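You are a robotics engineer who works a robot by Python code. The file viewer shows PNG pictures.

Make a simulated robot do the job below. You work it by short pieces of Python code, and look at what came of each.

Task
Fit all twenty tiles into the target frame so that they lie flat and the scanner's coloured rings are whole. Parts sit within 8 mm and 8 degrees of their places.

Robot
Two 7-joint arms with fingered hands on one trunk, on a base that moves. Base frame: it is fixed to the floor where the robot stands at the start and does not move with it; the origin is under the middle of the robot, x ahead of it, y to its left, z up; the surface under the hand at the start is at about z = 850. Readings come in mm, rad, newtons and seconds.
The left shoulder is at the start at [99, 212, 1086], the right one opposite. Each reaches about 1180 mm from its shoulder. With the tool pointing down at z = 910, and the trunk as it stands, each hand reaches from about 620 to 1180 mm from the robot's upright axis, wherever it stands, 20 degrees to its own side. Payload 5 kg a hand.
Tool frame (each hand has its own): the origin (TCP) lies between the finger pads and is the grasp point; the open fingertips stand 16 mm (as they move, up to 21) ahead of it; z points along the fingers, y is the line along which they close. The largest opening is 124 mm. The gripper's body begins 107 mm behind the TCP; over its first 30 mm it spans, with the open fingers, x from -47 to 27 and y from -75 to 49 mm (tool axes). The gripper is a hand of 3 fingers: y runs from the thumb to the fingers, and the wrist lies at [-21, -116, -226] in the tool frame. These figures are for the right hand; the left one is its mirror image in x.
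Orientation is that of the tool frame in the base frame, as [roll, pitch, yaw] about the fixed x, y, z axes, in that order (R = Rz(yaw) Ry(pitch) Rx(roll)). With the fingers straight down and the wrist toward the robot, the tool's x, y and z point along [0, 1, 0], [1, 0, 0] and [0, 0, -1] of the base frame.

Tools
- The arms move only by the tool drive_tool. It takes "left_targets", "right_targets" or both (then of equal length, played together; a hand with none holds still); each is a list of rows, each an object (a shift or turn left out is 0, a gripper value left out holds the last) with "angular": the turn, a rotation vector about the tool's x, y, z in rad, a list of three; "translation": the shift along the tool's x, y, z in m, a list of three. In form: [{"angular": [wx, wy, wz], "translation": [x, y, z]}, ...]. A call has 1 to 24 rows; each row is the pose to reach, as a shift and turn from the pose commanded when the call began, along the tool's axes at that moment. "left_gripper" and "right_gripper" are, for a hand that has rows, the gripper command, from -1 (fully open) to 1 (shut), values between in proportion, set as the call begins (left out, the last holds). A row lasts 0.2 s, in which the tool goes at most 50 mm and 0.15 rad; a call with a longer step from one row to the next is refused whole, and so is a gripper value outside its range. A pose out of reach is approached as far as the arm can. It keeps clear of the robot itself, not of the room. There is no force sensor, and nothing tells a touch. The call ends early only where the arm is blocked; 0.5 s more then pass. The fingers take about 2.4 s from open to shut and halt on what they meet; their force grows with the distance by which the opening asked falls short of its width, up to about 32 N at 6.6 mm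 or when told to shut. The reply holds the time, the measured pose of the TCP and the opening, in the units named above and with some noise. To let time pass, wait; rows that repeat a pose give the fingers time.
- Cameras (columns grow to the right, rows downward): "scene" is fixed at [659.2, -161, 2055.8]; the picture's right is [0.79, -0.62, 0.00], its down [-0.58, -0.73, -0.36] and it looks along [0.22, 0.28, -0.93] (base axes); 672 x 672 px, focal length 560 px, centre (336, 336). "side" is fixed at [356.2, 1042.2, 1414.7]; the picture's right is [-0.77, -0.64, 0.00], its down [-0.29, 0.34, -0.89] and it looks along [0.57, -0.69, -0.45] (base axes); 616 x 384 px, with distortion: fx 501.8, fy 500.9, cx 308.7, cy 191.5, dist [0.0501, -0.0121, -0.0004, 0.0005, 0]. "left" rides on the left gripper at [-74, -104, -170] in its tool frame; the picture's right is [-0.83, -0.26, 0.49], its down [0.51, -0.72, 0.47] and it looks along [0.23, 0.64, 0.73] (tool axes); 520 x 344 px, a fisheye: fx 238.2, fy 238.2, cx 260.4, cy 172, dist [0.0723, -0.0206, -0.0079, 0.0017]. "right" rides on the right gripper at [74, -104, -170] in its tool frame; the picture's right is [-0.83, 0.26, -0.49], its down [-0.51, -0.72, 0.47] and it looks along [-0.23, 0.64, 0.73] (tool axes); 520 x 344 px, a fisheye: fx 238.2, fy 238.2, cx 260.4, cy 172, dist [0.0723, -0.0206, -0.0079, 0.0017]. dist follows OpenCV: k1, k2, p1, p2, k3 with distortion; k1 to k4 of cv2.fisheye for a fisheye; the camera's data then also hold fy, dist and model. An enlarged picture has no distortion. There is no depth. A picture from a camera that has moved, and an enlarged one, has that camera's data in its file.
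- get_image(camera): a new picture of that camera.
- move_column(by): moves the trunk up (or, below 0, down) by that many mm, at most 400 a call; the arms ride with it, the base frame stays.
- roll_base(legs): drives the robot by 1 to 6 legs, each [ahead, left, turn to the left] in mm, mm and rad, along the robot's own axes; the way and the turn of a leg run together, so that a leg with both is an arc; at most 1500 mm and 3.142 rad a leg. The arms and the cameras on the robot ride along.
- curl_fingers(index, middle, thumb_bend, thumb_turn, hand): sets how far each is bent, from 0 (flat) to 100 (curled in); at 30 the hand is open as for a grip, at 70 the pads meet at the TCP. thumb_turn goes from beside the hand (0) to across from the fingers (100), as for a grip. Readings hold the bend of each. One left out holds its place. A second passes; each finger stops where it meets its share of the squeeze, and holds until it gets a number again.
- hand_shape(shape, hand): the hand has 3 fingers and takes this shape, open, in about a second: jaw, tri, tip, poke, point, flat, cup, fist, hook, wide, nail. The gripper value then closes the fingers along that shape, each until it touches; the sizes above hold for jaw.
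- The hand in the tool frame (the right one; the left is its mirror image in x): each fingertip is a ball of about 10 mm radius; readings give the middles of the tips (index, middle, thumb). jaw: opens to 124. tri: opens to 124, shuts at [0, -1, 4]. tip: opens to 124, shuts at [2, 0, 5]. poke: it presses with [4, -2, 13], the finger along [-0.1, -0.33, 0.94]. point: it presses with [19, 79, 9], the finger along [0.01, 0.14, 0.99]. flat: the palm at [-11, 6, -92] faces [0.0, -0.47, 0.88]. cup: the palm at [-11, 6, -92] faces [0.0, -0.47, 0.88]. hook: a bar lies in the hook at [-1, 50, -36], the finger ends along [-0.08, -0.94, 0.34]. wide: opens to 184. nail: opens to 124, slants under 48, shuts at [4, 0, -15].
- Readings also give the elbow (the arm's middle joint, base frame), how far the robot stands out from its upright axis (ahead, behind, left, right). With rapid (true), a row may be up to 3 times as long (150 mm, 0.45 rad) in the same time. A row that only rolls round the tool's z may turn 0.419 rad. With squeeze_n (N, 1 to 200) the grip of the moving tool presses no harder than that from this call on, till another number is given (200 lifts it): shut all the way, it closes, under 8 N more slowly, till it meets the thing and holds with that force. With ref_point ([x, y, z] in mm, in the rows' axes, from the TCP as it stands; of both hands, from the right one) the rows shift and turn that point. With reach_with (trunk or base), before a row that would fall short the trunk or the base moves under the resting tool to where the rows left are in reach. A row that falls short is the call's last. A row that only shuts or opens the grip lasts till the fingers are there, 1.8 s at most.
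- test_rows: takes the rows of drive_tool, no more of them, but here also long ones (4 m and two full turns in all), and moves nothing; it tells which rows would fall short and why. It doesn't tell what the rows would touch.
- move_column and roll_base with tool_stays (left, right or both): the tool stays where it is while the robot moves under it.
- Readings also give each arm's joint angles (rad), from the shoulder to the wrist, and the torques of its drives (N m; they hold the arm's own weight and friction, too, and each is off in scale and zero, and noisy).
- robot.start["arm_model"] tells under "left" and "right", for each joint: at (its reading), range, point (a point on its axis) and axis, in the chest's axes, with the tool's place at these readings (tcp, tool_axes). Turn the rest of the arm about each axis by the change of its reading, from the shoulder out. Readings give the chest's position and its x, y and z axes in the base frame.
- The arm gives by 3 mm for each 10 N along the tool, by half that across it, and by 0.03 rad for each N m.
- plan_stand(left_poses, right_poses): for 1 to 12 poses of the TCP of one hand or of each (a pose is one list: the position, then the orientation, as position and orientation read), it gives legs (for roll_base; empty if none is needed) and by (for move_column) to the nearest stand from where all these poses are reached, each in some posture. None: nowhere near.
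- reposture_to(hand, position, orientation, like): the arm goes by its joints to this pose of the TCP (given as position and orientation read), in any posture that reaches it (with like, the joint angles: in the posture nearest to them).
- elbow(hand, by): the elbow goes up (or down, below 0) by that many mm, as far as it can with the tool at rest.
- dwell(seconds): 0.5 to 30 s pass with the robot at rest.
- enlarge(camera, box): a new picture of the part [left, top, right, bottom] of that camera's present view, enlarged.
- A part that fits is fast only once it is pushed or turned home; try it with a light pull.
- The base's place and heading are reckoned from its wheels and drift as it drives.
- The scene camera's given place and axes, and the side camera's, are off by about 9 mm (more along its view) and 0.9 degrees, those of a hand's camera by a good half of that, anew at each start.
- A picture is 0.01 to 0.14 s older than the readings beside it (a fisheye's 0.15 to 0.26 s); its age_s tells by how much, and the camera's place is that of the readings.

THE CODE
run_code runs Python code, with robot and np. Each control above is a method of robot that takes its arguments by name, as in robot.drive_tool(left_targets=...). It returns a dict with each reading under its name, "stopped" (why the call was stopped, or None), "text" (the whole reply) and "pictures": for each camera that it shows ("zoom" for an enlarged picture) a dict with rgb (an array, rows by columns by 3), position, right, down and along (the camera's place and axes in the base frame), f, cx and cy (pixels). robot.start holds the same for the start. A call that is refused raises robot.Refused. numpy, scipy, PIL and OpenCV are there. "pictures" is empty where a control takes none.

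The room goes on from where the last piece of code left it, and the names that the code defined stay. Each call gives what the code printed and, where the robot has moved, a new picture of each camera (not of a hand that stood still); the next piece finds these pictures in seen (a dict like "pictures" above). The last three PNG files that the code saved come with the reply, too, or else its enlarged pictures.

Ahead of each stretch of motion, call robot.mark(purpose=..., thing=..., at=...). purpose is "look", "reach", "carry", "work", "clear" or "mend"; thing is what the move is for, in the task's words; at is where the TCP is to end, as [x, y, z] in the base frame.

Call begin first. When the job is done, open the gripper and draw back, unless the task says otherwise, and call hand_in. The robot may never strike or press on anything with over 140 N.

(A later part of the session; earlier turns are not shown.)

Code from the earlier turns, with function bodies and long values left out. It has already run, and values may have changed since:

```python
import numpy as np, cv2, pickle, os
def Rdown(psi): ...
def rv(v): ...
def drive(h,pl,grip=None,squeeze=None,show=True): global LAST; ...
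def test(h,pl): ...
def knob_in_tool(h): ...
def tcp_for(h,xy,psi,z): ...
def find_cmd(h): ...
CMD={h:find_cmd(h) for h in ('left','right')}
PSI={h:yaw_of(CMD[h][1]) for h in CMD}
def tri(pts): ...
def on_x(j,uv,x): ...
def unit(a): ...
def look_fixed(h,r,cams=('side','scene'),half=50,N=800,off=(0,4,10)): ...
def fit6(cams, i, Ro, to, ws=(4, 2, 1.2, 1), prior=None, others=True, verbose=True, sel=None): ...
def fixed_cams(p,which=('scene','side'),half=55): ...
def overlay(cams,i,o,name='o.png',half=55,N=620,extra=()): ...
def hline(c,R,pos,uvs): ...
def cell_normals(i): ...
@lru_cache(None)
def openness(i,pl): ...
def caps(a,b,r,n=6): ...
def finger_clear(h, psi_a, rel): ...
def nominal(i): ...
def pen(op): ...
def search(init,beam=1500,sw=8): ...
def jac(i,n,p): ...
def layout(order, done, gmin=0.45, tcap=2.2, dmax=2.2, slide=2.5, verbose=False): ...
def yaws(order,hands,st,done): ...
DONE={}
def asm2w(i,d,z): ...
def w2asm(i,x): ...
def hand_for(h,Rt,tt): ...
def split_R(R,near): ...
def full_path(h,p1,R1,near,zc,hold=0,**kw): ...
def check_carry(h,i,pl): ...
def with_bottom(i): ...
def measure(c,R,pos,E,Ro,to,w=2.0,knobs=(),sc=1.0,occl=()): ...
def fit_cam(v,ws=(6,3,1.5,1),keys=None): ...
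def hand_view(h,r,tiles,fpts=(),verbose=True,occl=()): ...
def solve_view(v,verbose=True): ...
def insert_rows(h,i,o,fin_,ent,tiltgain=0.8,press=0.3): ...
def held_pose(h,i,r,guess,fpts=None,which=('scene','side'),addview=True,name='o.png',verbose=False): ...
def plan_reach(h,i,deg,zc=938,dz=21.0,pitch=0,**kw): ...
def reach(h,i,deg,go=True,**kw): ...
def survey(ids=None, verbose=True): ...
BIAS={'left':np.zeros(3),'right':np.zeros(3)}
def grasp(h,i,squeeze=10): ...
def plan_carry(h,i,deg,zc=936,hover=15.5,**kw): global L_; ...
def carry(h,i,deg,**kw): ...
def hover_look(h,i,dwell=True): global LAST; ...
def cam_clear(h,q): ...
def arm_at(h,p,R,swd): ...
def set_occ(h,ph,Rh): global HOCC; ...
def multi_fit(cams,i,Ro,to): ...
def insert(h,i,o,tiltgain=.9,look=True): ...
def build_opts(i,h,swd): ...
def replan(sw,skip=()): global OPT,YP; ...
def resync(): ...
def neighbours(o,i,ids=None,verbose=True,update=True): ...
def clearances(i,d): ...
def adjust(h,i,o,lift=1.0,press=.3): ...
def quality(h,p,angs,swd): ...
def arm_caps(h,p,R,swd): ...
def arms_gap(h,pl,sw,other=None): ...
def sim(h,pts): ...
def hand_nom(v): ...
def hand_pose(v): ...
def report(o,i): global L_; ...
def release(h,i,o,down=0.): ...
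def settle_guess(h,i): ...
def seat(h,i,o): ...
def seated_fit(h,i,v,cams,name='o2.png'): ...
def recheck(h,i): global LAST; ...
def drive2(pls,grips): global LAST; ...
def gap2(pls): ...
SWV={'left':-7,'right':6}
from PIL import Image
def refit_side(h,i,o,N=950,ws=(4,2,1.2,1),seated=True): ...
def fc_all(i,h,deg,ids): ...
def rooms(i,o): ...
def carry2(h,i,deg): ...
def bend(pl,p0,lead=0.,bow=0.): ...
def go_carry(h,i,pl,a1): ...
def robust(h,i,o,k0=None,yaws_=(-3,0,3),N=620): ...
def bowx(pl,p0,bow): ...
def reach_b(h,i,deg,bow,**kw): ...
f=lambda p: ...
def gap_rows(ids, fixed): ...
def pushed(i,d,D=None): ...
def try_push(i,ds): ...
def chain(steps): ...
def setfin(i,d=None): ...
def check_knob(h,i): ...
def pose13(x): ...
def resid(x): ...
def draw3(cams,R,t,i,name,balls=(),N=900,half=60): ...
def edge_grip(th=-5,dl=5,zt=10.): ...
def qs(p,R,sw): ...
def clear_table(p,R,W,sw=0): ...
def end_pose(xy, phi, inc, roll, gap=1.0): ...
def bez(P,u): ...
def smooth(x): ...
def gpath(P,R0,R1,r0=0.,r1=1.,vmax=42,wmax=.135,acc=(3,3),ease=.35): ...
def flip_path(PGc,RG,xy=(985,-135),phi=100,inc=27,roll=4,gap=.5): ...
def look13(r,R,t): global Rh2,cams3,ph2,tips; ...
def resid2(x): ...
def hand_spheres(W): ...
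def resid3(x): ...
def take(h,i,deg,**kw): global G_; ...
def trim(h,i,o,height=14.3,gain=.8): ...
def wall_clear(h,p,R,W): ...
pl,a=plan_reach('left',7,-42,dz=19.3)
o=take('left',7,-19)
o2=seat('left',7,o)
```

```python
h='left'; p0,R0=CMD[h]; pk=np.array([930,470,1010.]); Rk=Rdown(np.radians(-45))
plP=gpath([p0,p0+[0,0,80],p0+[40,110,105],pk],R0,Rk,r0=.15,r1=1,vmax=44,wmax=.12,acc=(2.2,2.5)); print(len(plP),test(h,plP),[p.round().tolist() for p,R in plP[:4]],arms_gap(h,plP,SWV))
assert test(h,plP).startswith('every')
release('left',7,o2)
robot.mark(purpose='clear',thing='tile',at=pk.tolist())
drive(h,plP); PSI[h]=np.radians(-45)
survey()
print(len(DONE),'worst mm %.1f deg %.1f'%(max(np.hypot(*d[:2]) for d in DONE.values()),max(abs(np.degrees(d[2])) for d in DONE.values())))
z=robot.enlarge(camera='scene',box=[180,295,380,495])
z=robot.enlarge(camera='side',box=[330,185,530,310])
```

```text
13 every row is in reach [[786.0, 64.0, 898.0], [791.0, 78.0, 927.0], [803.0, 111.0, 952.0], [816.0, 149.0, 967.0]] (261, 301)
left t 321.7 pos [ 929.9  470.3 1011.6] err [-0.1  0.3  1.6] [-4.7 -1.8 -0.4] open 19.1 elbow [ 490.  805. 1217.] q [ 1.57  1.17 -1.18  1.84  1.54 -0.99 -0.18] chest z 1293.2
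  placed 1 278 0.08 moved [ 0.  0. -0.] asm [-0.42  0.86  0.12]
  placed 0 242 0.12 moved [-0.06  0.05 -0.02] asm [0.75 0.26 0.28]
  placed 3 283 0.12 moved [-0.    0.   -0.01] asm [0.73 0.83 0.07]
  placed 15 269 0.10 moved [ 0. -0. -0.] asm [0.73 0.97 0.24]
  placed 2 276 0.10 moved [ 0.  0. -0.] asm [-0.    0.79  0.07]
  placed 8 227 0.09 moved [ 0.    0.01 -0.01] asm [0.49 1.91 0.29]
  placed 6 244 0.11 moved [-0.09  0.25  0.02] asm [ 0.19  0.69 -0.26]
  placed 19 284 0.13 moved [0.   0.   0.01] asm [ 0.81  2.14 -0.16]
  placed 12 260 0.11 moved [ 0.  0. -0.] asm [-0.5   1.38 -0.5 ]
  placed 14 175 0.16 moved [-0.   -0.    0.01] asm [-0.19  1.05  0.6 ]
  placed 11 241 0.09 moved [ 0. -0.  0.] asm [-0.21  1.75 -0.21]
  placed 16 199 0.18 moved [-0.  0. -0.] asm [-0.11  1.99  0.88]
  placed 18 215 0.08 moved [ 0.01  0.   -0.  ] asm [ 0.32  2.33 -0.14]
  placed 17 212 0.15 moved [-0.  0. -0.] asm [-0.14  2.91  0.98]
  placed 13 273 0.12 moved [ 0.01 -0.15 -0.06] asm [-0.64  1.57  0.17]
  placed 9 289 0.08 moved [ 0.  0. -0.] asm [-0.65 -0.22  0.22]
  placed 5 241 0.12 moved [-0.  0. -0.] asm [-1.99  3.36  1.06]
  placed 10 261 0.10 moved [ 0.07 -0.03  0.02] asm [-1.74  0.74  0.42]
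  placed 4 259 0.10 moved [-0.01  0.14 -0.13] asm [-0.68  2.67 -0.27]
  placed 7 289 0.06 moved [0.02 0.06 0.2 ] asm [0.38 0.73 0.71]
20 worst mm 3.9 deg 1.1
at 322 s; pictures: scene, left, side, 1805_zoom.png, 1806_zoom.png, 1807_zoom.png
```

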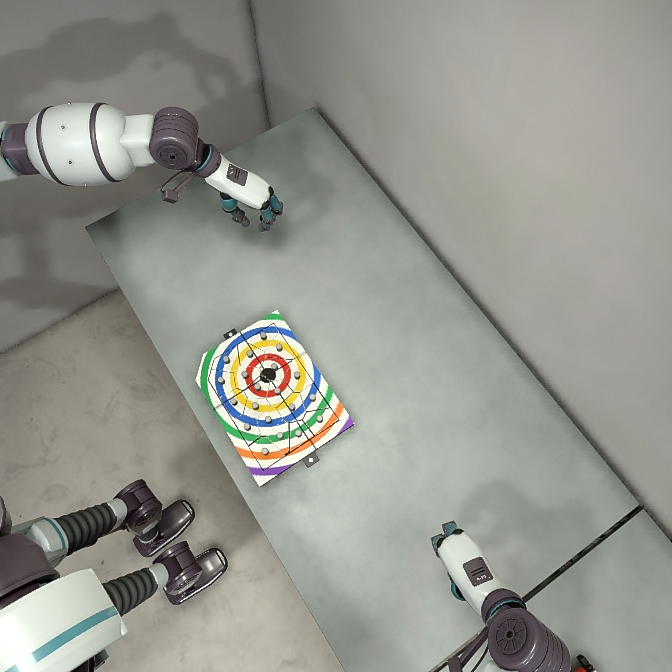

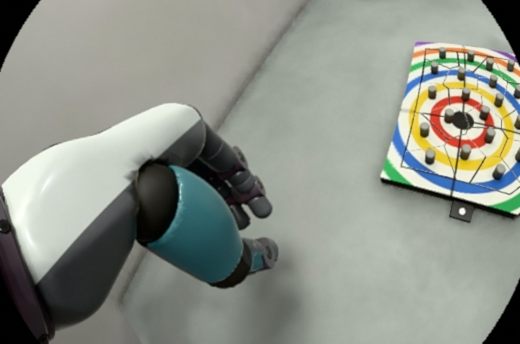

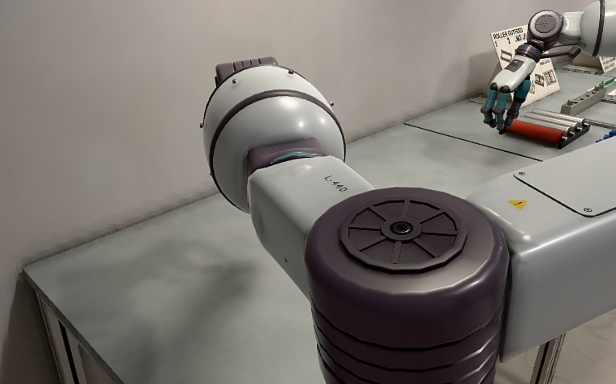

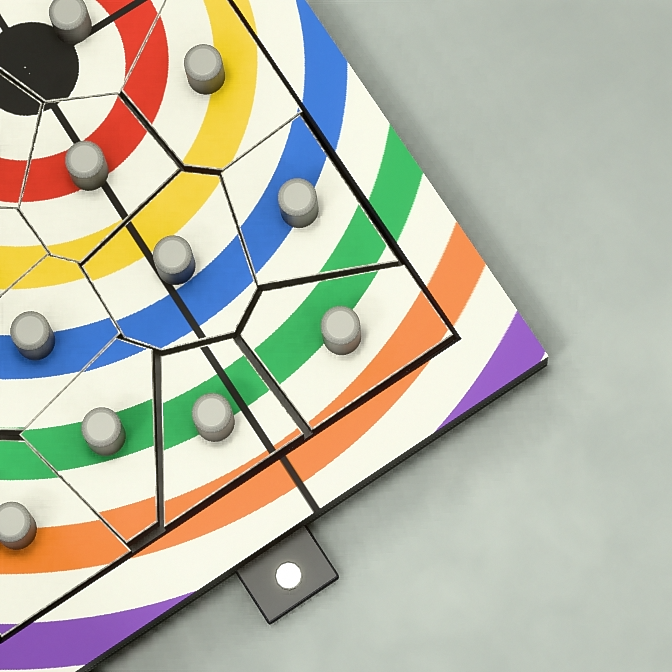

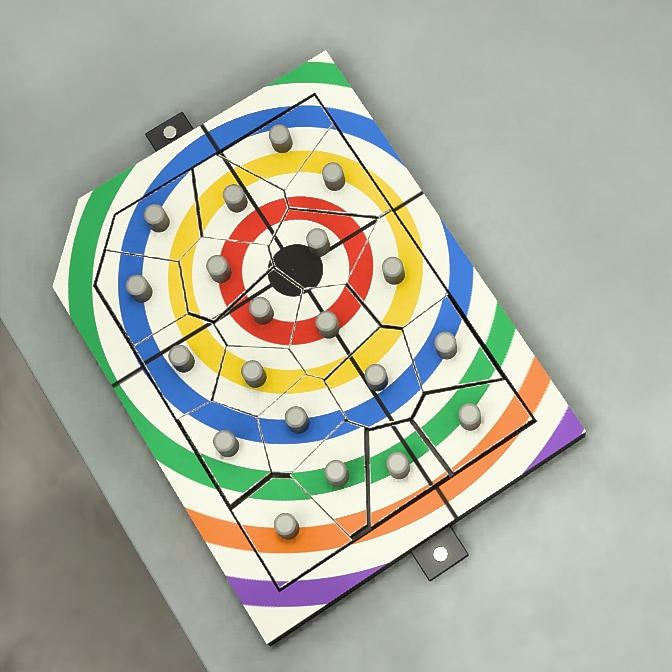

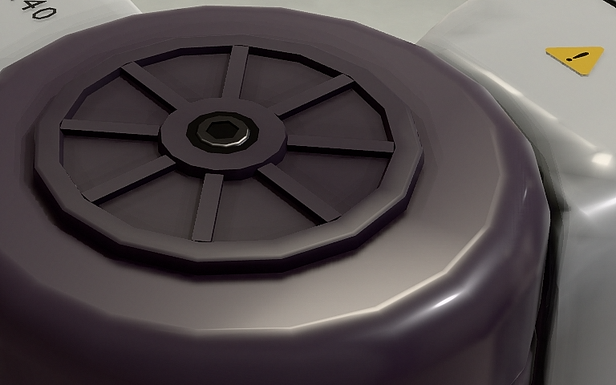

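```python
a=robot.enlarge(camera='left',box=[365,30,520,230])['pictures']['zoom']
b=robot.enlarge(camera='right',box=[125,0,275,105])['pictures']['zoom']
ims=[Image.fromarray(np.array(x['rgb']).astype(np.uint8)) for x in (a,b)]
ims=[x.resize((int(x.width*750/x.height),750),Image.LANCZOS) for x in ims]
M=Image.new('RGB',(sum(x.width for x in ims),750)); M.paste(ims[0],(0,0)); M.paste(ims[1],(ims[0].width,0)); M.save('m.png')
```

```text
at 322 s; pictures: m.png
```

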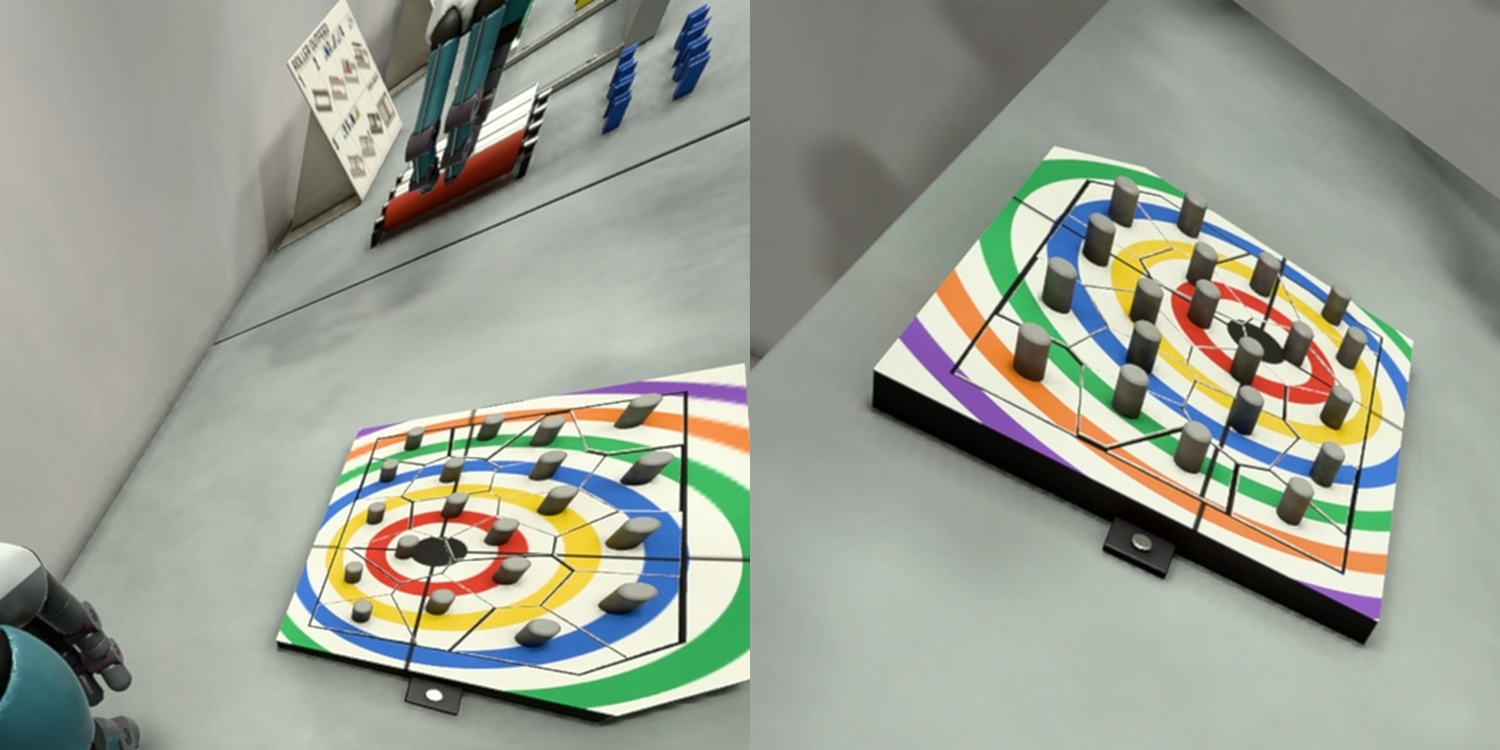

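Request:
hand_in()

```text
Handed in.
```

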